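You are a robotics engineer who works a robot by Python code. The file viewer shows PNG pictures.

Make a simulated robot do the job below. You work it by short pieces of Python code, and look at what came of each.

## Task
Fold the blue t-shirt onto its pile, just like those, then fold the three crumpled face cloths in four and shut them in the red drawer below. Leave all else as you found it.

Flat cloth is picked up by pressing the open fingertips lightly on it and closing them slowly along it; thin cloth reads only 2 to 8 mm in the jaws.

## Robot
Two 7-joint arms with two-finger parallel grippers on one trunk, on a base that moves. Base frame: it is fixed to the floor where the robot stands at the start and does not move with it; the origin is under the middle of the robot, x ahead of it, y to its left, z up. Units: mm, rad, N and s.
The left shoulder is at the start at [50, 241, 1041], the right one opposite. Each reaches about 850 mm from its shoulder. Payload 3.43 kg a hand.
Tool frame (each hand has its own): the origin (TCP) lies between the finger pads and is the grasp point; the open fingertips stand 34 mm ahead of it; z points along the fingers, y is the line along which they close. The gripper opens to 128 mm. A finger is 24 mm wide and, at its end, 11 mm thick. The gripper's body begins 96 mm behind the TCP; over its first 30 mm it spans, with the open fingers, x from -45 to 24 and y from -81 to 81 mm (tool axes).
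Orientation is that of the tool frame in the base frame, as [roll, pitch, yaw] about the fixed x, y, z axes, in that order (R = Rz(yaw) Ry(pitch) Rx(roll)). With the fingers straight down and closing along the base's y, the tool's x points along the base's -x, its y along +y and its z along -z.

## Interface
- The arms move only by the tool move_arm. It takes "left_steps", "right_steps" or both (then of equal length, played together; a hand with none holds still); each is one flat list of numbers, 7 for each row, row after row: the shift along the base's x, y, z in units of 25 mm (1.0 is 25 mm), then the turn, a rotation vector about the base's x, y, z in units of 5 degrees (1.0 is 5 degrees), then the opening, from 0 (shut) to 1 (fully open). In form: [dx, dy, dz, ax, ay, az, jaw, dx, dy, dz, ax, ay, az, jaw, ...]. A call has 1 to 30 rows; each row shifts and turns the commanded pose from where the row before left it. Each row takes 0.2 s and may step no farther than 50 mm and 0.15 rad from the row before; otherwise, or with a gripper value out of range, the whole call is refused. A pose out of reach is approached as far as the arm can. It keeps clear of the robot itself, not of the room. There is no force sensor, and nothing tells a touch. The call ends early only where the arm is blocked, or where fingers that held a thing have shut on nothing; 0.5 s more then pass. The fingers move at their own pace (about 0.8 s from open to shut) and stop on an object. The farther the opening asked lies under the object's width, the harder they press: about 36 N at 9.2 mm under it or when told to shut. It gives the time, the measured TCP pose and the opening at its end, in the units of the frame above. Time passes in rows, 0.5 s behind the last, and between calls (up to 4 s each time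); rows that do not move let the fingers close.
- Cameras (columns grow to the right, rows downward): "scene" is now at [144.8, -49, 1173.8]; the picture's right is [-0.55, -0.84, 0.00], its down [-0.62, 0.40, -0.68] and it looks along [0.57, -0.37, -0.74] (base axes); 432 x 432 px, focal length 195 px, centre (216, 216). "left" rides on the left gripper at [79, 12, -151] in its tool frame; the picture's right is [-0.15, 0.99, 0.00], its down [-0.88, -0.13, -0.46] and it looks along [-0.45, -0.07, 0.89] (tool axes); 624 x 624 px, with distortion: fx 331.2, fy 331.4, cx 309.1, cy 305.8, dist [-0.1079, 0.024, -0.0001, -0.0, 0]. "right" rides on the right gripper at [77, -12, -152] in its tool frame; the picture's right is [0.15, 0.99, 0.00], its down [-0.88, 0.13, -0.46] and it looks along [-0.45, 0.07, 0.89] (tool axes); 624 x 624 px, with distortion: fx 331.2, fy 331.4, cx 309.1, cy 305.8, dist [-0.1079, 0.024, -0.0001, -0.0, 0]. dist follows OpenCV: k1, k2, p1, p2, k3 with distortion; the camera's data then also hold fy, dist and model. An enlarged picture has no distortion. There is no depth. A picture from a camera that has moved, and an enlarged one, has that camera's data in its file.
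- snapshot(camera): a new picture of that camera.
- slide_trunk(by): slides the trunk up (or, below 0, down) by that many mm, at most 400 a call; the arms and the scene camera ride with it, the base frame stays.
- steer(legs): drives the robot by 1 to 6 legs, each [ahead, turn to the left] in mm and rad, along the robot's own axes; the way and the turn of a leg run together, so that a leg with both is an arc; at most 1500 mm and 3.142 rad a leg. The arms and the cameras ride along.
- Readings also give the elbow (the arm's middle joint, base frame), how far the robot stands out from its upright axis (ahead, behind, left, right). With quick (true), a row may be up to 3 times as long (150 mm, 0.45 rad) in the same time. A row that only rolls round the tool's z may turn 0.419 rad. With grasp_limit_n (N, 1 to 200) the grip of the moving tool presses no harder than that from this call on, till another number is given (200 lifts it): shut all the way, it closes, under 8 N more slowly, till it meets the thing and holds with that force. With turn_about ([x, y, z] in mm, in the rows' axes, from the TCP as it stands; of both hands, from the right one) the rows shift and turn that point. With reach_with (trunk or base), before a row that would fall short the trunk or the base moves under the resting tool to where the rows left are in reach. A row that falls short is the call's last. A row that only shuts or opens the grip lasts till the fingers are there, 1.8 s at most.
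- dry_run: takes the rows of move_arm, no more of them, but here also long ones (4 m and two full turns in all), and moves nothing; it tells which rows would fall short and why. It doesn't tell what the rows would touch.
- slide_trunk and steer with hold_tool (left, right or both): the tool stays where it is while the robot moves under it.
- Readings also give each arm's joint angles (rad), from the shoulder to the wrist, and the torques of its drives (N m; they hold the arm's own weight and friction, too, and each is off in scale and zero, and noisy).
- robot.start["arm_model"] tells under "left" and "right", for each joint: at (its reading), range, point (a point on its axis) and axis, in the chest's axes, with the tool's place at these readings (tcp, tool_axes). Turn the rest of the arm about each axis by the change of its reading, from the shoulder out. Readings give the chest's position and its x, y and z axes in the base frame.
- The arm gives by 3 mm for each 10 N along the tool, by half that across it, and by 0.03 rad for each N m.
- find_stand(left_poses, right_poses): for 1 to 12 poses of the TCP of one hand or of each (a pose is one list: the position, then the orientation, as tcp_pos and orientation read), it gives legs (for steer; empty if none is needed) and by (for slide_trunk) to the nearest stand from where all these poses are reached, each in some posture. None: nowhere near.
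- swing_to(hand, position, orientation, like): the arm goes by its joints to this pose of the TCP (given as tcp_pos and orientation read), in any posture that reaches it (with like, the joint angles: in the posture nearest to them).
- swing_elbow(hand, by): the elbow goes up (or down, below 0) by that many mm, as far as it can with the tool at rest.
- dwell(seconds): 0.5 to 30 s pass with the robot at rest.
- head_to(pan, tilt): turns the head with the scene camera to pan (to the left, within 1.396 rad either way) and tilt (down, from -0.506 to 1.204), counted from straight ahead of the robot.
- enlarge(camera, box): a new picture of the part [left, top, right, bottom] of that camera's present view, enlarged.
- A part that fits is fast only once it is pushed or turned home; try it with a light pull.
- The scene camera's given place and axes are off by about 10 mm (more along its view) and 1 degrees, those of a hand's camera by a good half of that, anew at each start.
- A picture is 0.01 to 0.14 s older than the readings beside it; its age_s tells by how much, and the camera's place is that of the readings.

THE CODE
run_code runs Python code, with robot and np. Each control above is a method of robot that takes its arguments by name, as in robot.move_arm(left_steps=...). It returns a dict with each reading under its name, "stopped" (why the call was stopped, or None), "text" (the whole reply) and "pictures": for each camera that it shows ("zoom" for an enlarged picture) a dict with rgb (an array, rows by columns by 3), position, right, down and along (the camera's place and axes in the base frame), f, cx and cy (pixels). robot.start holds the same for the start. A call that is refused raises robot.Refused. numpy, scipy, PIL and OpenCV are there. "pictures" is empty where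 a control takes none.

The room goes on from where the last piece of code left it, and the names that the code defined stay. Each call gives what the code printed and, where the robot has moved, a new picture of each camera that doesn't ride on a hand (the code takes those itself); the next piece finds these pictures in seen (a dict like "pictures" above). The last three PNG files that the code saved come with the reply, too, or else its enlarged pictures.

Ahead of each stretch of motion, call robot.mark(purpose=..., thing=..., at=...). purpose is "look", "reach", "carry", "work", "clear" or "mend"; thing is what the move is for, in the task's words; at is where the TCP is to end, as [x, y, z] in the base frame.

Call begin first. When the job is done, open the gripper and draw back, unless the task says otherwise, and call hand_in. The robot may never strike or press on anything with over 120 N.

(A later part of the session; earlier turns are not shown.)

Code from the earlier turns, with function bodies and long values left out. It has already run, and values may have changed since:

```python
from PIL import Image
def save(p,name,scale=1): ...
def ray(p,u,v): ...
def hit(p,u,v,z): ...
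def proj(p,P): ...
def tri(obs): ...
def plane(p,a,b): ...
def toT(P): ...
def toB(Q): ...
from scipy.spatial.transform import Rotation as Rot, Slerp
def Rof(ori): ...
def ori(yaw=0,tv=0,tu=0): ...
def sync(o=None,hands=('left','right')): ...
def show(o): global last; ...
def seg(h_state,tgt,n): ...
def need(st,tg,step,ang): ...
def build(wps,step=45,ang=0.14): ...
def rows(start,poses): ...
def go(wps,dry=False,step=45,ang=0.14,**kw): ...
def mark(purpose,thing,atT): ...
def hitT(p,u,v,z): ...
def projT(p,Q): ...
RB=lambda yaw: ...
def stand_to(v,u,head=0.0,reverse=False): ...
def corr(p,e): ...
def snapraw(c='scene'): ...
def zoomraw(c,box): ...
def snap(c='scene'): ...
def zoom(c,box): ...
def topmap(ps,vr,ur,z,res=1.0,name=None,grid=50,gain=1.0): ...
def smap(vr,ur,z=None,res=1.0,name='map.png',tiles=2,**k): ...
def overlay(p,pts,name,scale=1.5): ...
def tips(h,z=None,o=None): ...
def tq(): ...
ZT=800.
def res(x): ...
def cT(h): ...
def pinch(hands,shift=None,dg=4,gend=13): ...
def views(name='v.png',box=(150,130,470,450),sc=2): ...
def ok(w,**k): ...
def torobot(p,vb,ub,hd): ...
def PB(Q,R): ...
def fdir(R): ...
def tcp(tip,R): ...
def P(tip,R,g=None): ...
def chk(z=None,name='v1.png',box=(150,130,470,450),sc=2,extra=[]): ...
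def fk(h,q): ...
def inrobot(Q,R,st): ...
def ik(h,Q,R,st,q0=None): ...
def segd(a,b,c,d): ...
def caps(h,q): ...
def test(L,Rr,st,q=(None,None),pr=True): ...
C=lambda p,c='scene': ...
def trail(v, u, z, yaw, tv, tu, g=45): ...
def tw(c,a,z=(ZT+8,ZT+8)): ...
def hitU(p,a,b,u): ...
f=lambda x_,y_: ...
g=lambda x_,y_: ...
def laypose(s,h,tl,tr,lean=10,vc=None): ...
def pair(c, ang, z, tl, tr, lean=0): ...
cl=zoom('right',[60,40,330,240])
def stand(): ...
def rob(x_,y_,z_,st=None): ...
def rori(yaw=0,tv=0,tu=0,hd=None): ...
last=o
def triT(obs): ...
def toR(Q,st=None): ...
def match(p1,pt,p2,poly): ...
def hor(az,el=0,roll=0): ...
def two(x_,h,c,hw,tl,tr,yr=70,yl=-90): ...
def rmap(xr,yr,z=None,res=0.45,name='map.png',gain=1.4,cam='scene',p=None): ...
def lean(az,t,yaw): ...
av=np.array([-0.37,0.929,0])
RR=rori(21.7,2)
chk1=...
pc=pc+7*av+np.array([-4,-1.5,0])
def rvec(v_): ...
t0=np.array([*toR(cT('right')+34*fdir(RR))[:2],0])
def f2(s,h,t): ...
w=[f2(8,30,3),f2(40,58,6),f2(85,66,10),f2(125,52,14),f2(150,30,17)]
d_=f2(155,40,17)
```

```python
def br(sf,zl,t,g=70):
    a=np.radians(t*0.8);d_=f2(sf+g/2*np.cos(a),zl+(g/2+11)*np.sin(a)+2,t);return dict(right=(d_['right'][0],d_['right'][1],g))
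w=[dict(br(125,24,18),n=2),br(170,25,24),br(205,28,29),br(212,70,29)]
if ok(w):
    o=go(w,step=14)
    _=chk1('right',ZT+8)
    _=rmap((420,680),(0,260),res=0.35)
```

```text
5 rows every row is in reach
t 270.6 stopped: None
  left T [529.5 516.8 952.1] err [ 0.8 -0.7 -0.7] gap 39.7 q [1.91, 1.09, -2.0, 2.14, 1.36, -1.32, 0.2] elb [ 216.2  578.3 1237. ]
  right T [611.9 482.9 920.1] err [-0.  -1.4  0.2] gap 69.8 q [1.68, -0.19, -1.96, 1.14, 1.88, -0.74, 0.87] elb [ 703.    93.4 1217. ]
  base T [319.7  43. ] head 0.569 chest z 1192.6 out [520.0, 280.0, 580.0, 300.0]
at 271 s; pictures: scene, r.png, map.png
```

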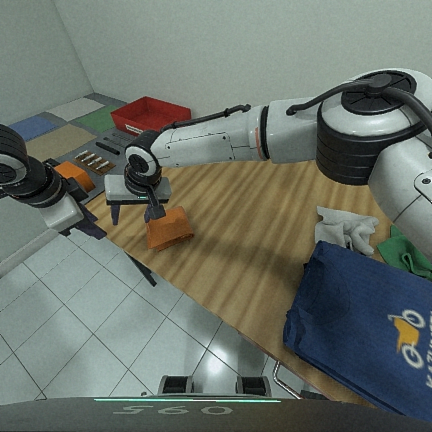

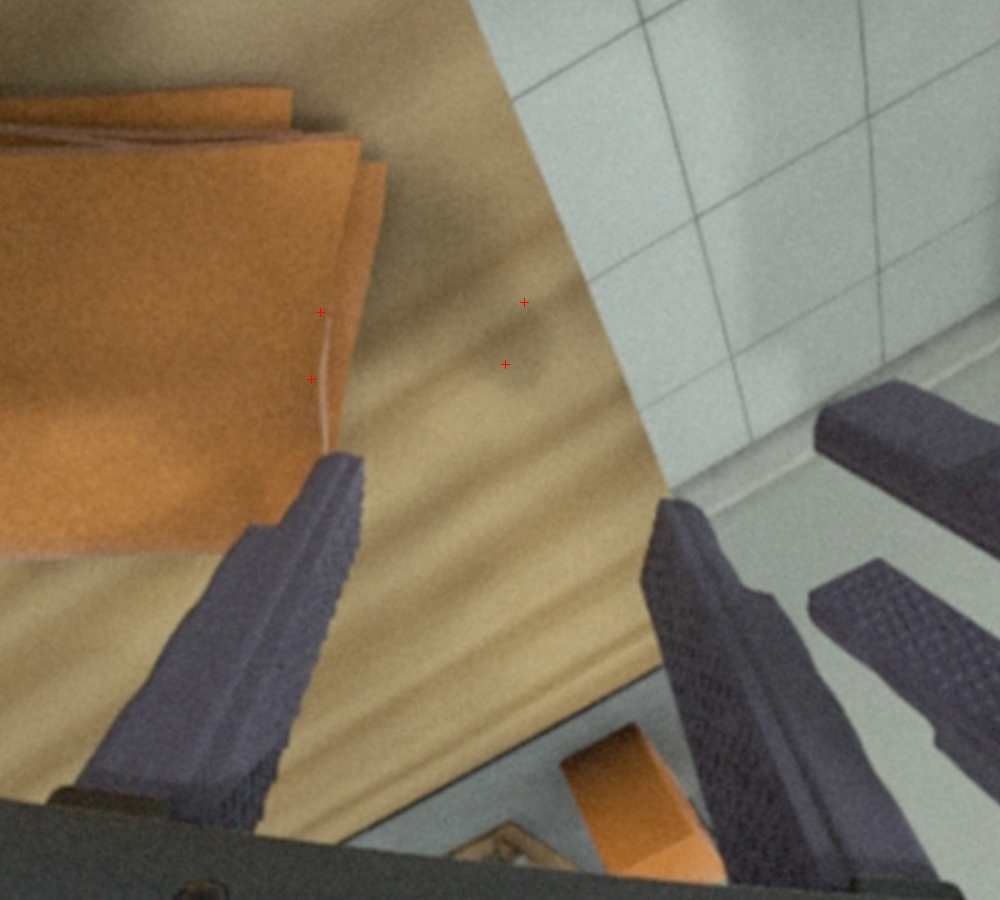

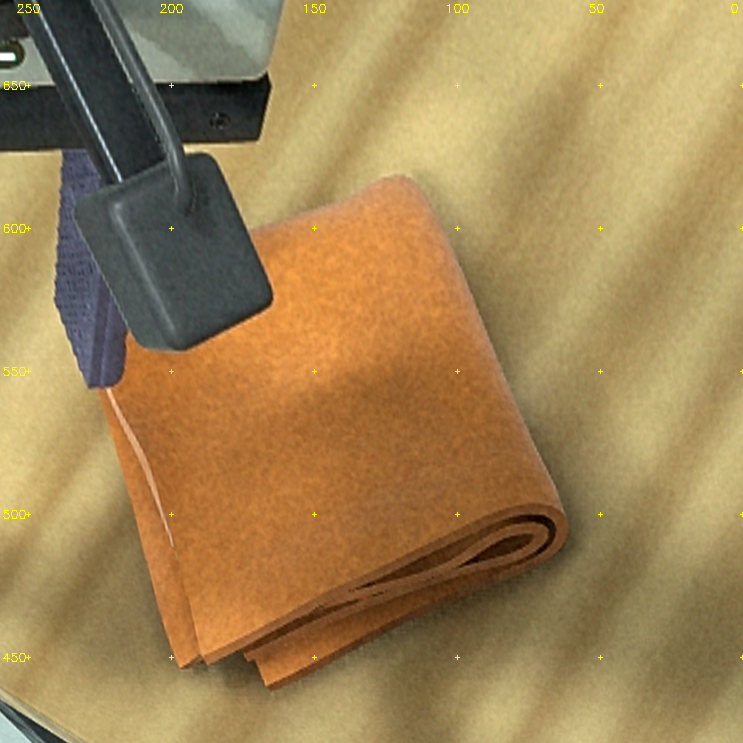

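```python
mark('clear','face cloths',rob(520,-130,990))
o=go([dict(right=P(rob(570,125,ZT+130),rori(21.7,8,5),45))],step=35)
p=zoom('right',[130,40,480,390])
a,_=rmap((400,660),(20,280),z=816,res=0.4,name=None,p=p)
b,p2=rmap((400,660),(20,280),z=816,res=0.4,name=None)
Image.fromarray(np.hstack([a,b])).save('m.png')
```

```text
t 272.7 stopped: None
  left T [529.6 516.8 952. ] err [ 0.9 -0.7 -0.8] gap 39.7 q [1.91, 1.09, -2.0, 2.14, 1.37, -1.32, 0.2] elb [ 216.2  578.3 1237. ]
  right T [729.9 449.  964. ] err [-0.2 -1.4  0.5] gap 44.8 q [1.55, -0.3, -1.49, 0.65, 1.43, -1.45, 0.57] elb [ 678.1  115.2 1187. ]
  base T [319.7  43. ] head 0.569 chest z 1191.6 out [600.0, 280.0, 580.0, 300.0]
at 273 s; pictures: scene, m.png
```

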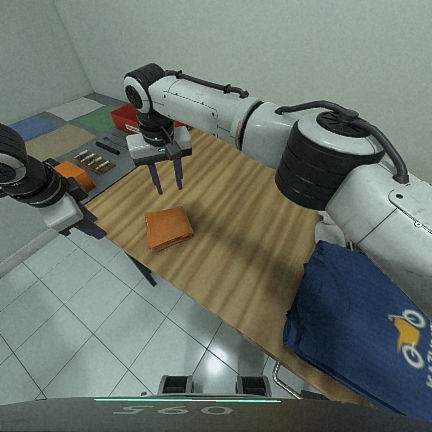

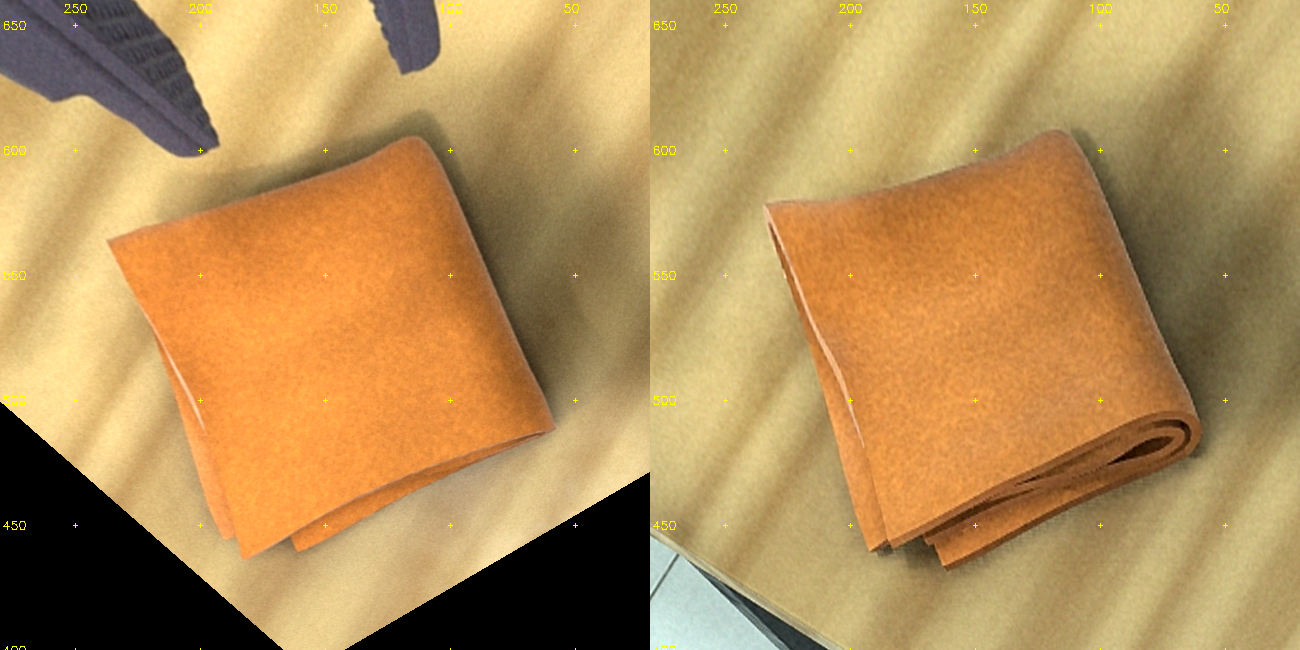

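```python
mark('mend','face cloths',rob(546,80,856))
q0=np.array([535,104,0.]);Rq=rori(21.7,6,0)
def rp_(s,h,g=0): return dict(right=P(rob(q0[0]+av[0]*s,q0[1]+av[1]*s,ZT+h),Rq,g))
w=[rp_(0,50),dict(rp_(0,23),n=3),dict(rp_(-23,23),n=5),rp_(-25,55),dict(right=P(rob(570,110,ZT+125),rori(21.7,8,5),45))]
if ok(w):
    o=go(w,step=30)
    p=zoom('right',[130,40,480,390])
    a,_=rmap((400,660),(20,280),z=816,res=0.4,name=None,p=p)
    b,p2=rmap((400,660),(20,280),z=816,res=0.4,name=None)
    Image.fromarray(np.hstack([a,b])).save('m.png')
```

```text
13 rows every row is in reach
t 276.4 stopped: None
  left T [529.4 516.9 951.9] err [ 0.8 -0.6 -0.9] gap 39.7 q [1.91, 1.09, -2.0, 2.14, 1.37, -1.32, 0.19] elb [ 216.2  578.3 1236. ]
  right T [737.6 436.8 959.3] err [-0.6 -1.   0.8] gap 45.2 q [1.55, -0.24, -1.52, 0.74, 1.45, -1.45, 0.6] elb [ 691.9  103.8 1186. ]
  base T [319.7  43. ] head 0.569 chest z 1190.8 out [600.0, 280.0, 580.0, 300.0]
at 276 s; pictures: scene, m.png
```

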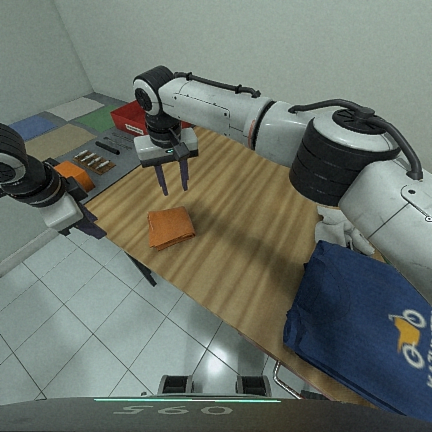

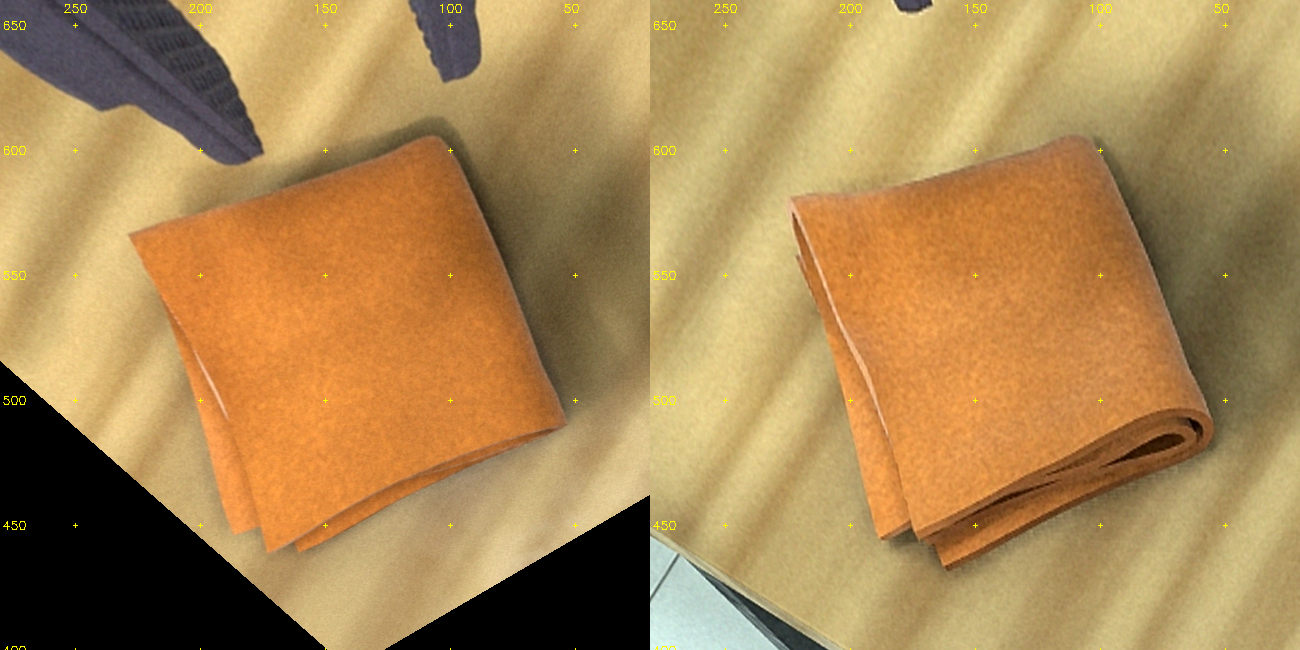

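```python
mark('reach','face cloths',[897,22,840])
o=robot.steer(legs=[[0,-0.70]]); sync(o); show(o)
RL=ori(-10,3)
w=[dict(left=P([850,170,935],ori(-25,3),36),right=P([890,-120,930],ori(35,6),36)),
   dict(left=P([897,22,860],RL,36),right=P([900,-200,930],ori(45,6),36))]
if ok(w):
    o=go(w,step=40)
    wl_=zoom('left',[110,80,510,440]);wr_=zoom('right',[200,40,600,440])
    save(wl_,'a.png',1.5);save(wr_,'b.png',1.5)
    ws_=zoom('scene',[150,130,300,280]);save(ws_,'c.png',2)
```

```text
t 278.9 stopped: None
  left T [782.7 278.1 951.8] err [0. 0. 0.] gap 39.7 q [1.91, 1.09, -2.0, 2.14, 1.37, -1.32, 0.19] elb [ 578.   523.5 1236. ]
  right T [893.3  83.8 958.5] err [0. 0. 0.] gap 45.2 q [1.55, -0.23, -1.52, 0.74, 1.44, -1.45, 0.6] elb [ 647.9 -146.2 1185. ]
  base T [320.5  43. ] head -0.109 chest z 1190.8 out [600.0, 280.0, 580.0, 300.0]
9 rows every row is in reach
t 281.6 stopped: None
  left T [894.2  21.6 893.9] err [-1.  -0.4 -0.1] gap 35.8 q [1.61, 0.11, -1.88, 1.02, 1.72, -1.31, 0.84] elb [ 706.   255.3 1197. ]
  right T [ 896.8 -199.3  964.1] err [0.3 0.7 0.3] gap 36.2 q [1.56, 0.46, -1.52, 1.18, 1.48, -1.52, -0.18] elb [ 614.1 -354.5 1187. ]
  base T [320.6  43. ] head -0.109 chest z 1190.5 out [660.0, 280.0, 330.0, 420.0]
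at 282 s; pictures: scene, a.png, b.png, c.png
```

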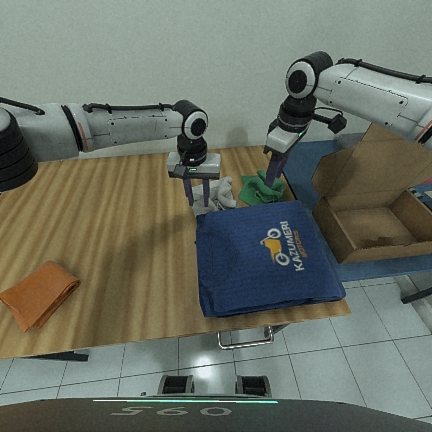

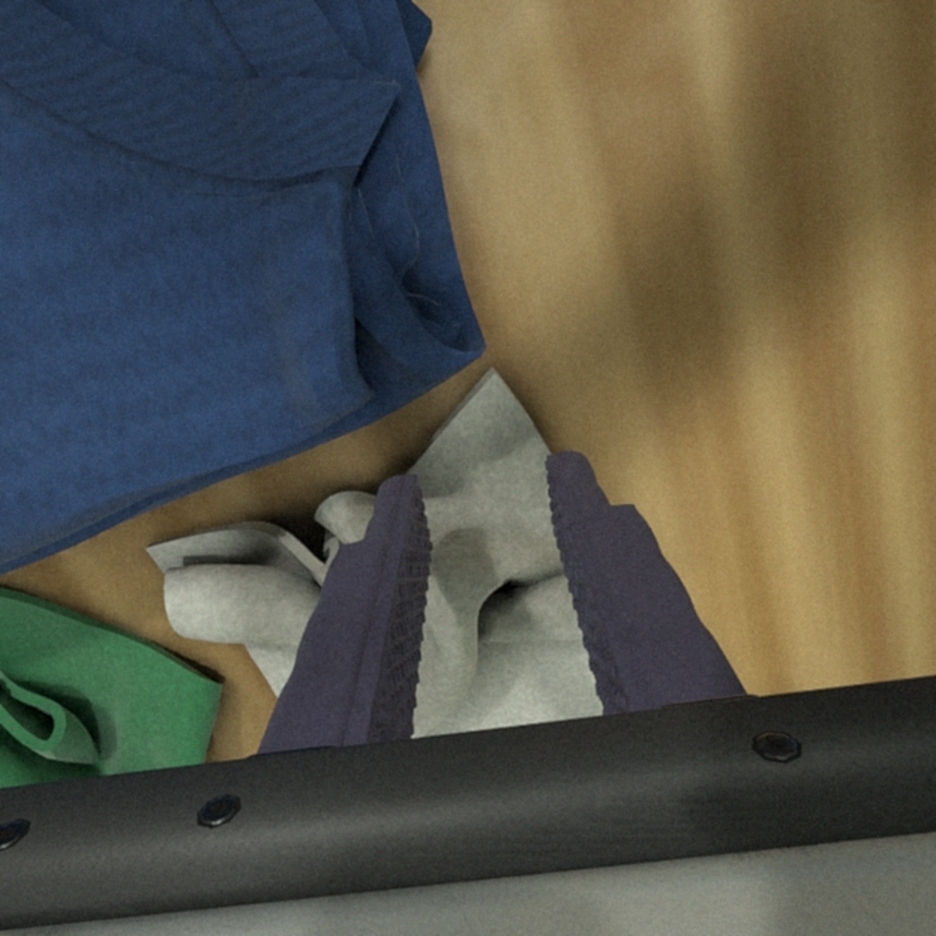

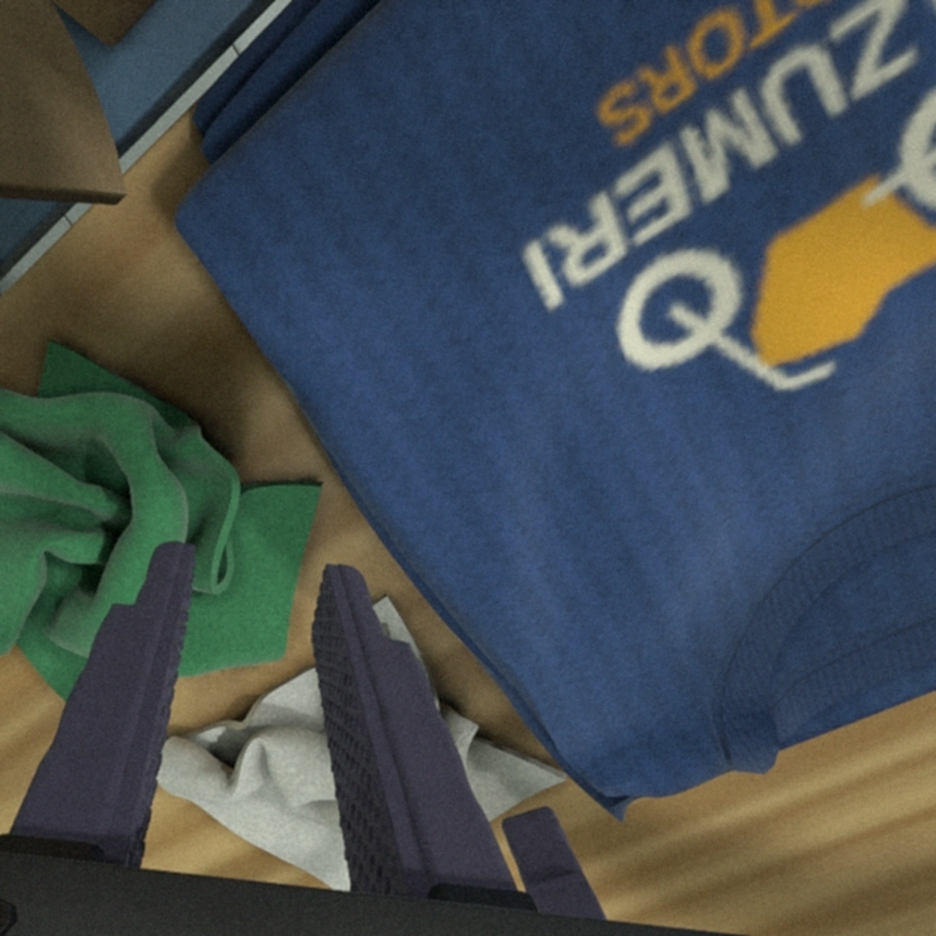

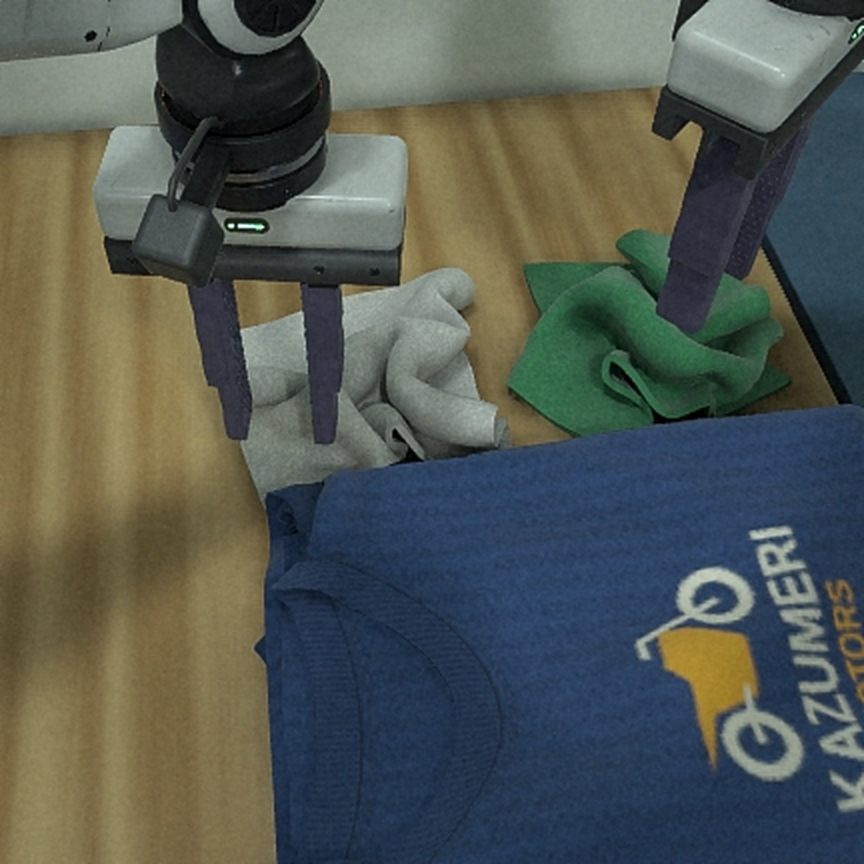

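```python
print('WL',triT([(wl_,492/1.5,368/1.5),(wr_,566/1.5,778/1.5)]))
print('WR',triT([(wl_,147/1.5,549/1.5),(wr_,388/1.5,597/1.5)]))
print('shirt corner',triT([(wl_,485/1.5,350/1.5),(wr_,622/1.5,820/1.5),(ws_,267/2,492/2)]))
print('G near',hitT(wr_,321/1.5,483/1.5,804),'G right',hitT(wr_,50/1.5,341/1.5,804))
print('shirt far edge',hitT(wr_,176/1.5,214/1.5,862),hitT(wr_,330/1.5,450/1.5,855))
a=topmap(wl_,(840,1000),(-140,80),804,0.35,gain=1.3,grid=20);b=topmap(cl,(840,1000),(-140,80),804,0.35,gain=1.1,grid=20)
Image.fromarray(np.hstack([a,b])).save('m.png')
```

```text
WL (array([871.9,  34.9, 812.4]), [0.3, 0.3])
WR (array([ 895.8, -111.9,  805.3]), [0.1, 0.1])
shirt corner (array([856.7,  35.1, 852.7]), [0.7, 1.2, 1.5])
G near [ 890.6 -178.8  804. ] G right [ 950.  -296.7  804. ]
shirt far edge [ 868.7 -293.7  862. ] [ 871.5 -202.1  855. ]
at 282 s; pictures: m.png
```

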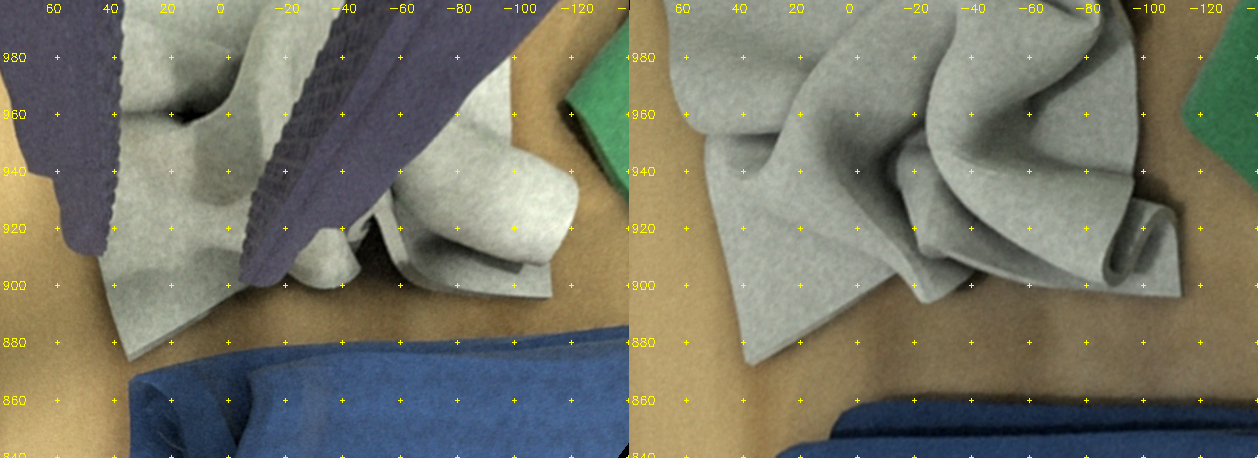

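```python
RL=ori(-22,2)
o=go([dict(left=P([899,23,ZT+25],RL,34)),dict(left=P([899,23,ZT+0.5],RL,34),n=2)],step=20)
mark('work','face cloths',[920,60,1010])
o=pinch(['left'],dg=5)
if o['left_finger_gap']>2:
    o=go([dict(left=P([912,35,ZT+70],RL,0)),dict(left=P([935,70,ZT+165],ori(-40,8),0),right=P([905,-160,915],ori(45,6),34))],step=28)
    save(snap('left'),'a.png',1.3);wr_=snap('right');save(wr_,'b.png',1.4)
    ws_=zoom('scene',[140,110,290,260]);save(ws_,'c.png',2)
```

```text
t 283.2 stopped: None
  left T [898.1  22.5 836.9] err [ 0.2 -0.5  2.4] gap 31.8 q [1.48, 0.07, -1.88, 0.9, 1.67, -1.25, 0.56] elb [ 703.6  243.3 1158. ]
  right T [ 896.4 -199.4  964.1] err [-0.1  0.6  0.3] gap 36.2 q [1.56, 0.46, -1.52, 1.18, 1.48, -1.52, -0.18] elb [ 615.  -354.1 1187. ]
  base T [320.6  43. ] head -0.109 chest z 1190.5 out [660.0, 280.0, 320.0, 420.0]
t 286.2 stopped: None
  left T [898.2  22.5 837. ] err [ 0.3 -0.5  2.5] gap 4.8 q [1.49, 0.07, -1.88, 0.91, 1.66, -1.25, 0.57] elb [ 703.6  243.3 1158. ]
  right T [ 896.5 -199.5  964.2] err [0.1 0.5 0.4] gap 36.2 q [1.56, 0.46, -1.52, 1.18, 1.48, -1.52, -0.18] elb [ 615.  -354.1 1187. ]
  base T [320.5  43. ] head -0.111 chest z 1190.5 out [660.0, 280.0, 320.0, 420.0]
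t 288.1 stopped: None
  left T [930.1  69.1 999.3] err [-0.2 -0.9  0.6] gap 4.7 q [1.77, 0.24, -1.8, 1.08, 1.71, -1.42, 0.24] elb [ 700.8  296.8 1247. ]
  right T [ 901.5 -159.8  948.7] err [ 0.1  0.2 -0.1] gap 33.2 q [1.53, 0.36, -1.52, 1.13, 1.46, -1.5, -0.13] elb [ 627.4 -327.8 1179. ]
  base T [320.5  43. ] head -0.111 chest z 1190.6 out [660.0, 280.0, 360.0, 400.0]
at 289 s; pictures: scene, a.png, b.png, c.png
```

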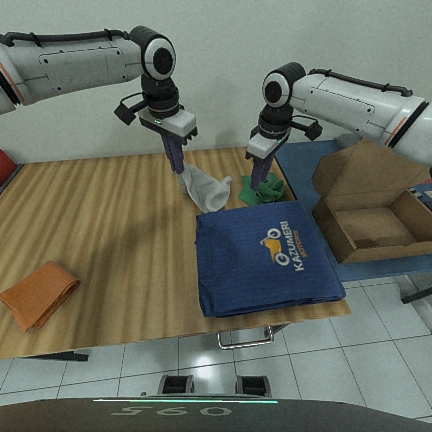

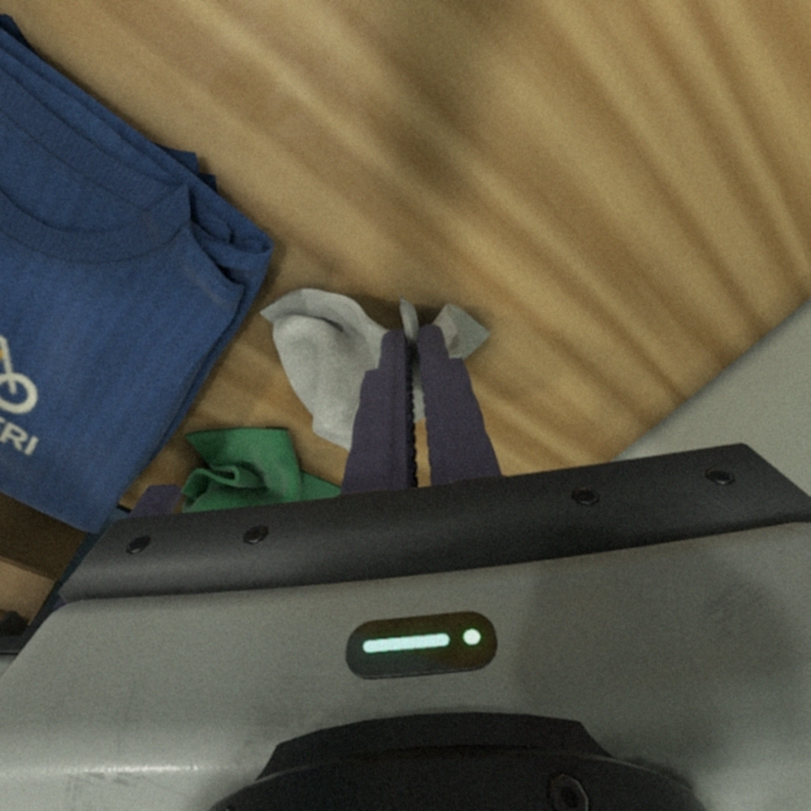

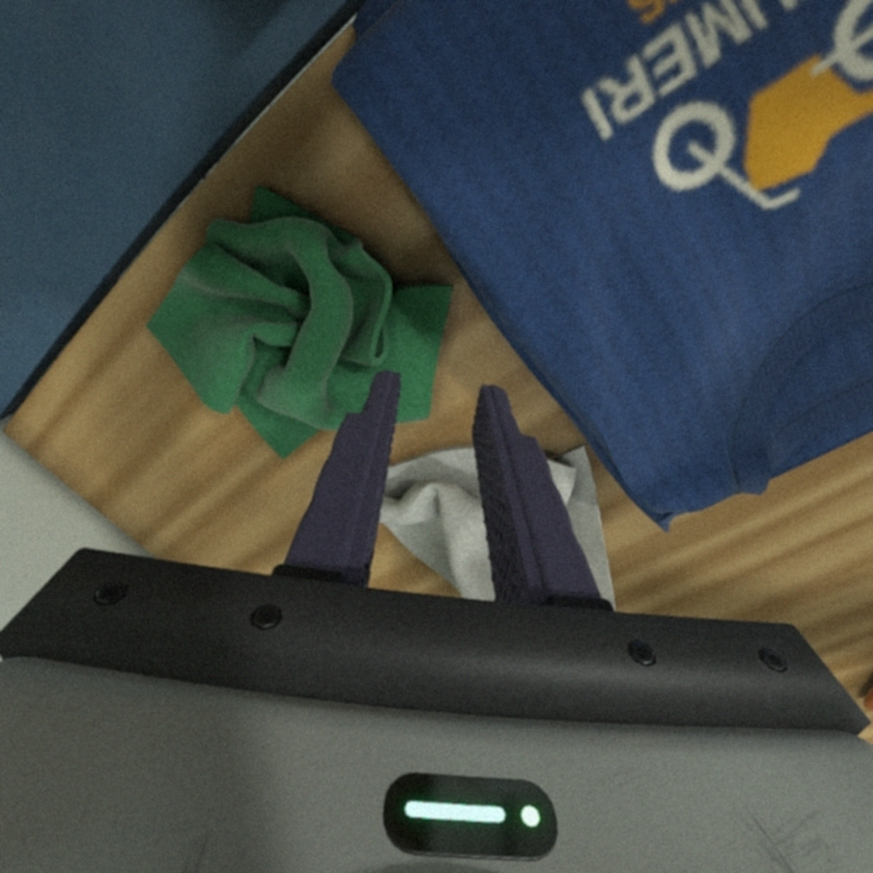

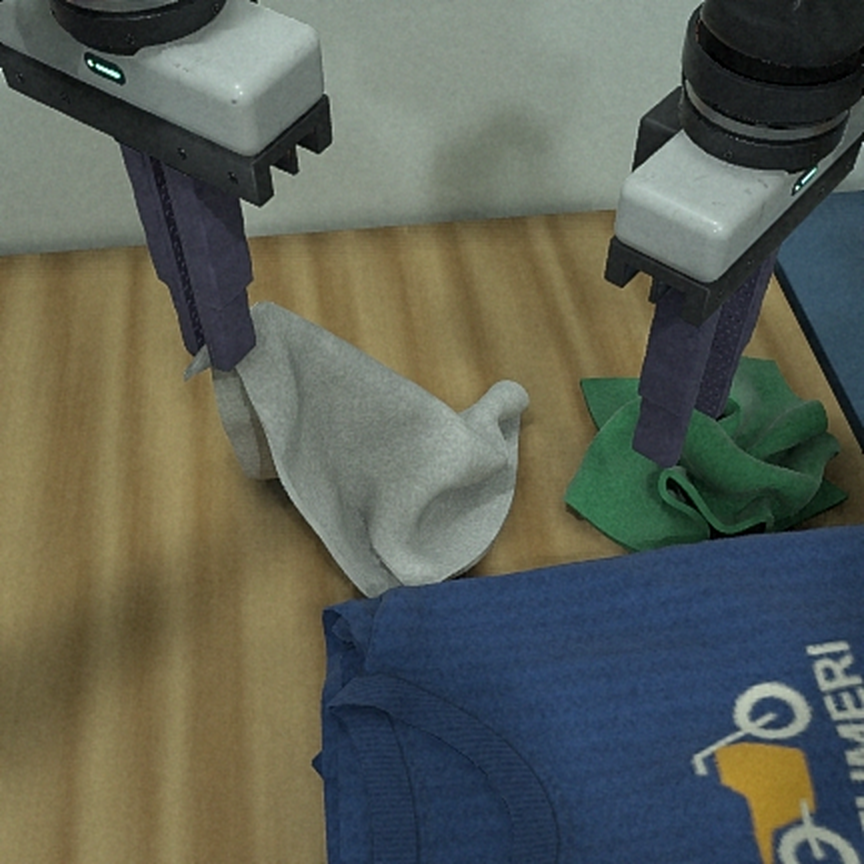

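```python
s=snap('scene');save(s,'s.png',2)
l=snap('left');r=snap('right');save(l,'l.png');save(r,'r.png')
show(last);print(stand())
```

```text
t 288.1 stopped: None
  left T [930.1  69.1 999.3] err [-0.2 -0.9  0.6] gap 4.7 q [1.77, 0.24, -1.8, 1.08, 1.71, -1.42, 0.24] elb [ 700.8  296.8 1247. ]
  right T [ 901.5 -159.8  948.7] err [ 0.1  0.2 -0.1] gap 33.2 q [1.53, 0.36, -1.52, 1.13, 1.46, -1.5, -0.13] elb [ 627.4 -327.8 1179. ]
  base T [320.5  43. ] head -0.111 chest z 1190.6 out [660.0, 280.0, 360.0, 400.0]
(np.float64(320.48190388730046), np.float64(42.961835165308244), np.float64(-6.35983152595214), 1190.6)
at 289 s; pictures: s.png, l.png, r.png
```

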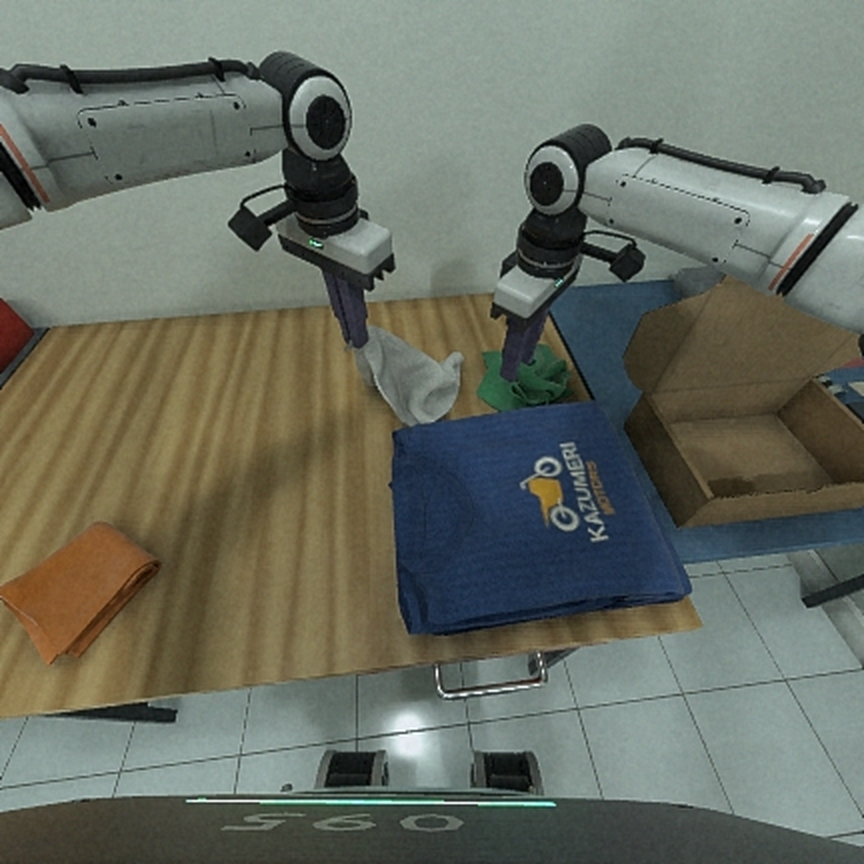

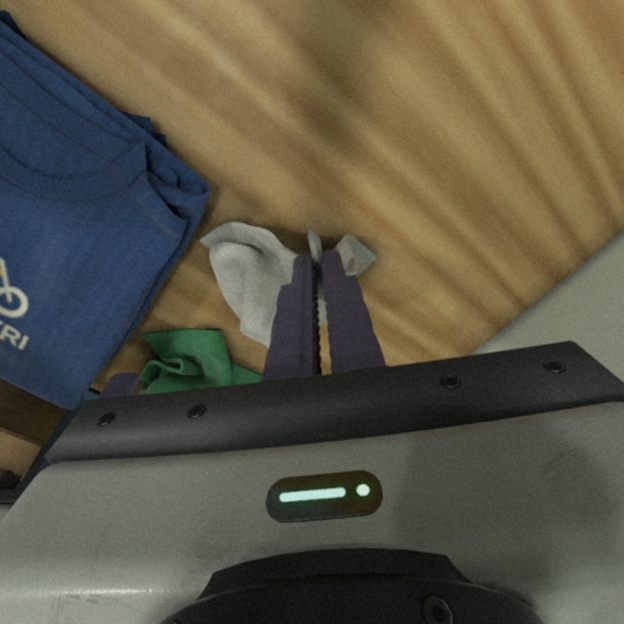

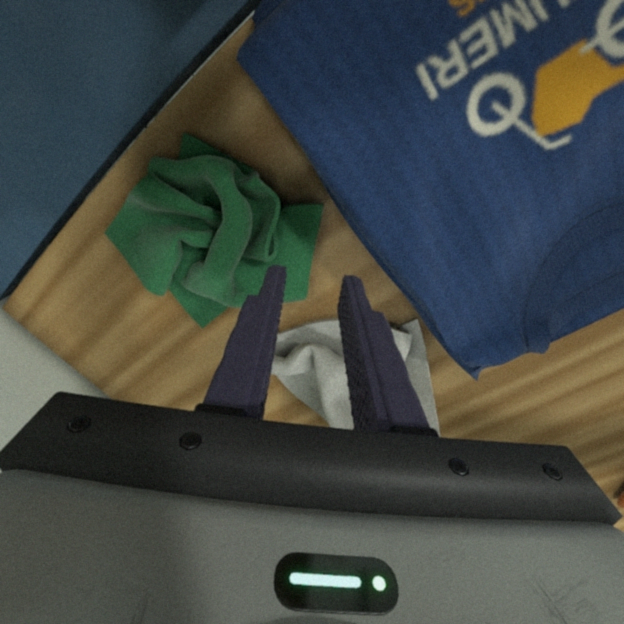

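```python
zs=zoom('scene',[165,150,245,230]);save(zs,'s.png',2)
zl=zoom('left',[180,190,400,410]);save(zl,'l.png',1.4)
zr=zoom('right',[250,260,470,480]);save(zr,'r.png',1.4)
print(zs['rgb'].shape,zl['rgb'].shape)
```

```text
(432, 432, 3) (624, 624, 3)
at 289 s; pictures: s.png, l.png, r.png
```

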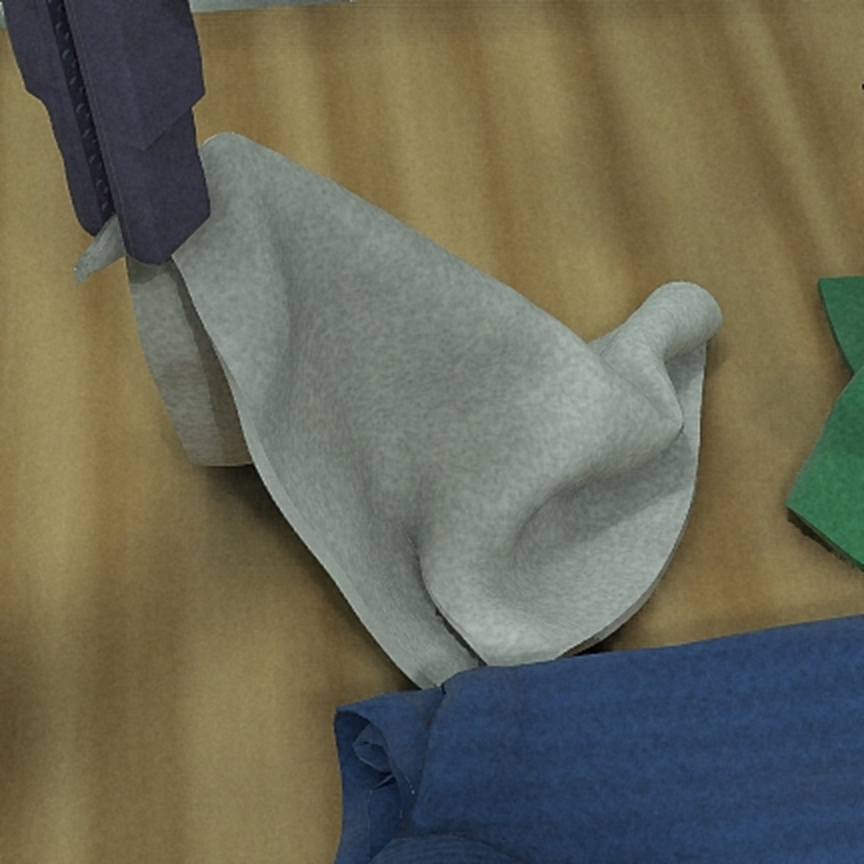

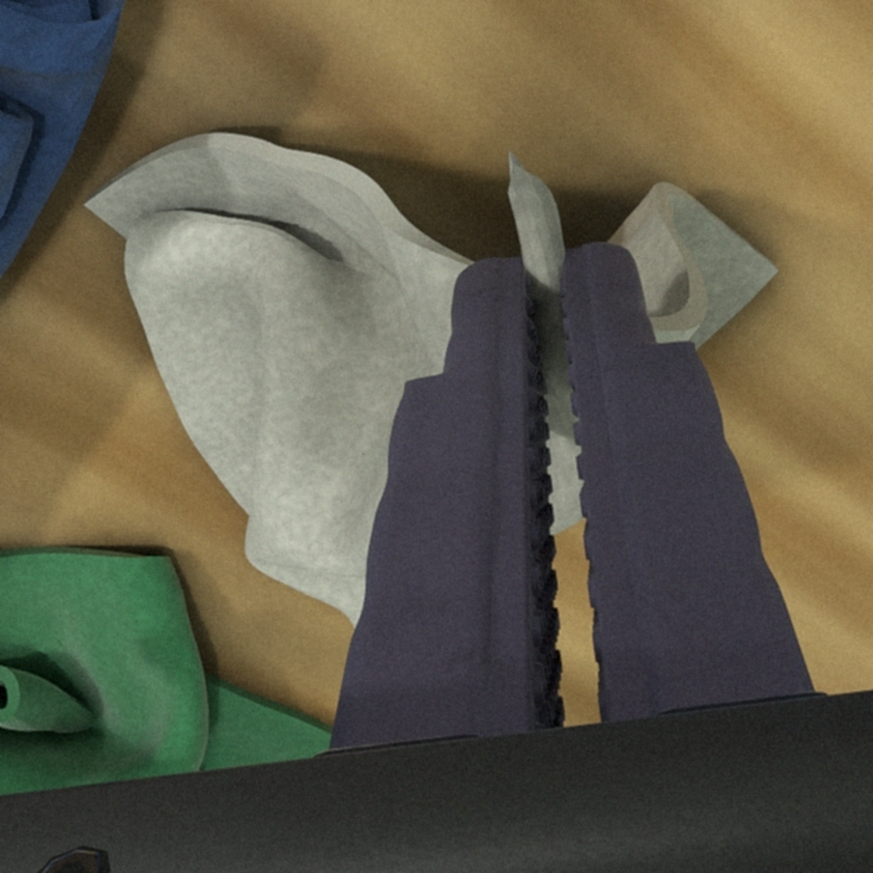

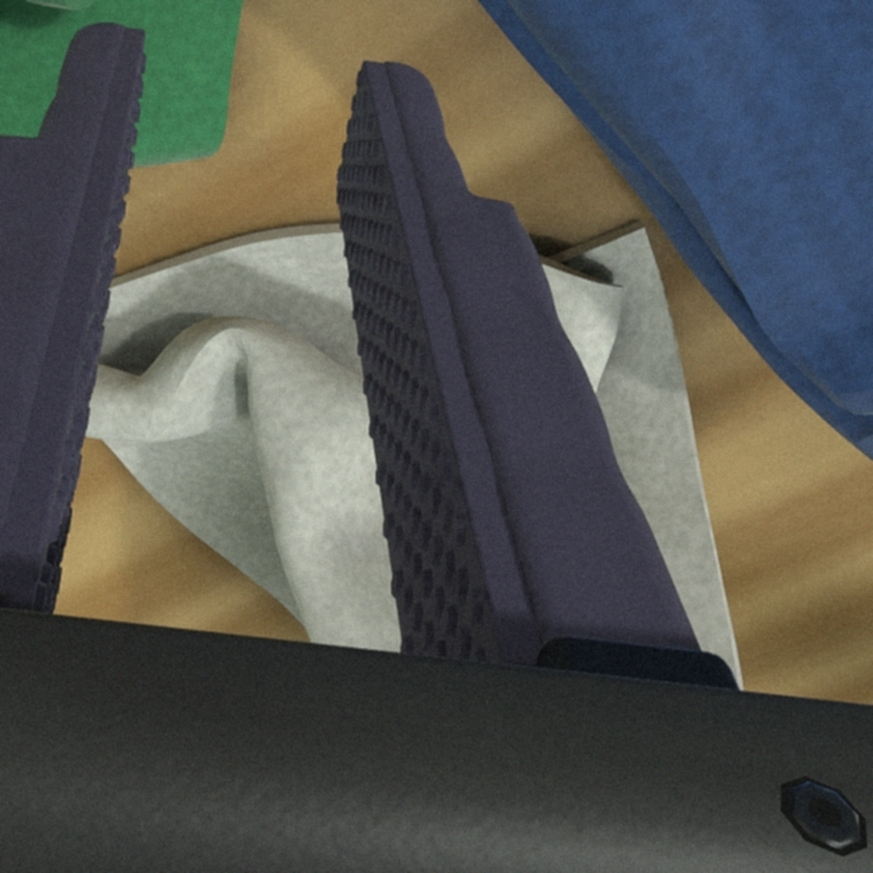

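```python
print(toR([935,70,965]),toR([905,-160,915]))
for zt in (1190,1215):
  for yy in (50,90):
    w=[dict(left=P([925,85,1080],ori(-48,10),0),right=P([880,-170,1000],ori(45,25),30)),
       dict(left=P(rob(555,yy,zt),rori(-60,15),0),right=P(rob(470,-110,1030),hor(32,-12),30))]
    print(zt,yy);go(w,dry=True)
```

```text
[607.7  94.9 965. ] [ 603.4 -137.   915. ]
1190 50
11 rows right hand would fall short: row 11 (row 11: joint 4 at its end (1 is at the shoulder); short by 9.0 mm and 0.07 rad; the last pose is in reach with the trunk moved by -250.0 mm; with reach_with the robot looks for a place from which the rows are in reach)
1190 90
11 rows right hand would fall short: row 11 (row 11: joint 4 at its end (1 is at the shoulder); short by 9.0 mm and 0.07 rad; the last pose is in reach with the trunk moved by -250.0 mm; with reach_with the robot looks for a place from which the rows are in reach)
1215 50
11 rows right hand would fall short: row 11 (row 11: joint 4 at its end (1 is at the shoulder); short by 9.0 mm and 0.07 rad; the last pose is in reach with the trunk moved by -250.0 mm; with reach_with the robot looks for a place from which the rows are in reach)
1215 90
11 rows right hand would fall short: row 11 (row 11: joint 4 at its end (1 is at the shoulder); short by 9.0 mm and 0.07 rad; the last pose is in reach with the trunk moved by -250.0 mm; with reach_with the robot looks for a place from which the rows are in reach)
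at 289 s; pictures: scene
```

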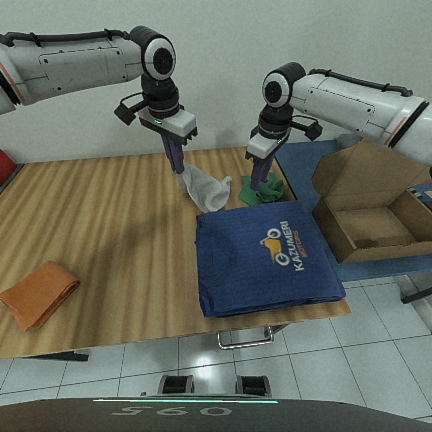

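```python
w=[dict(left=P([925,85,1080],ori(-48,10),0),right=P([885,-175,1000],ori(45,25),30)),
   dict(left=P(rob(560,70,1205),rori(-60,15),0),right=P(rob(525,-130,1020),hor(38,-14),30))]
if ok(w):
    mark('carry','white face cloth',rob(560,70,1235))
    o=go(w)
    s=snap('scene');save(s,'s.png',2)
```

```text
11 rows every row is in reach
t 291.5 stopped: None
  left T [ 876.3   51.1 1237.9] err [ 0.2 -0.3  0.1] gap 4.4 q [2.16, 0.2, -1.63, 1.06, 1.84, -1.74, -0.18] elb [ 656.1  289.1 1361. ]
  right T [ 799.5 -160.9 1028. ] err [-0.2  0.8 -0.2] gap 30.2 q [0.79, 1.24, -1.13, 2.27, 0.12, -0.36, 1.14] elb [ 400.2 -499.  1115. ]
  base T [320.5  43. ] head -0.109 chest z 1191.0 out [590.0, 280.0, 350.0, 600.0]
at 291 s; pictures: scene, s.png
```

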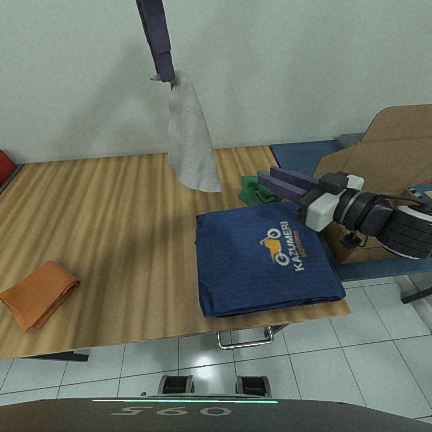

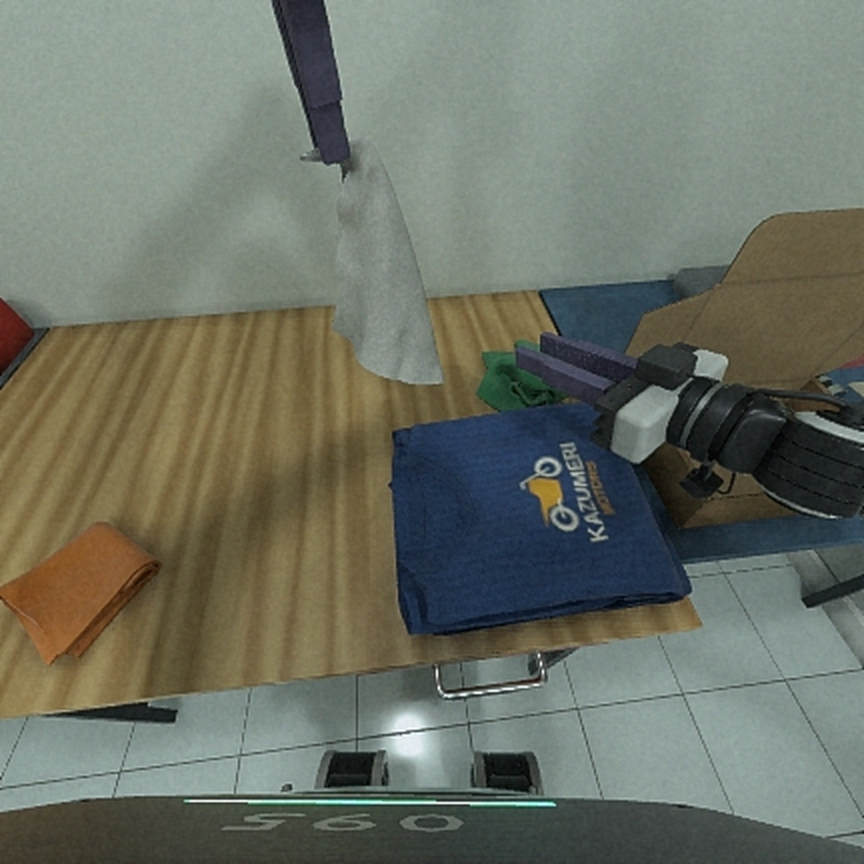

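```python
hd0=stand()[2]
mark('carry','white face cloth',rob(560,70,1235,st=(320.5,43,hd0+39,0)))
o=robot.steer(legs=[[0,0.68]]);sync(o);show(o);print(stand())
s=snap('scene');save(s,'s.png',2)
l=snap('left');r=snap('right');save(l,'l.png');save(r,'r.png')
```

```text
t 293.8 stopped: None
  left T [ 745.   400.6 1237.5] err [0. 0. 0.] gap 4.4 q [2.16, 0.2, -1.63, 1.06, 1.84, -1.74, -0.18] elb [ 424.2  445.9 1360. ]
  right T [ 819.6  188.4 1028. ] err [0. 0. 0.] gap 30.2 q [0.8, 1.24, -1.13, 2.27, 0.12, -0.36, 1.13] elb [ 725.1 -326.3 1115. ]
  base T [319.7  41.1] head 0.574 chest z 1191.0 out [590.0, 280.0, 350.0, 600.0]
(np.float64(319.67369530909843), np.float64(41.075887421037315), np.float64(32.887777440509254), 1191.0)
at 294 s; pictures: scene, s.png, l.png, r.png
```

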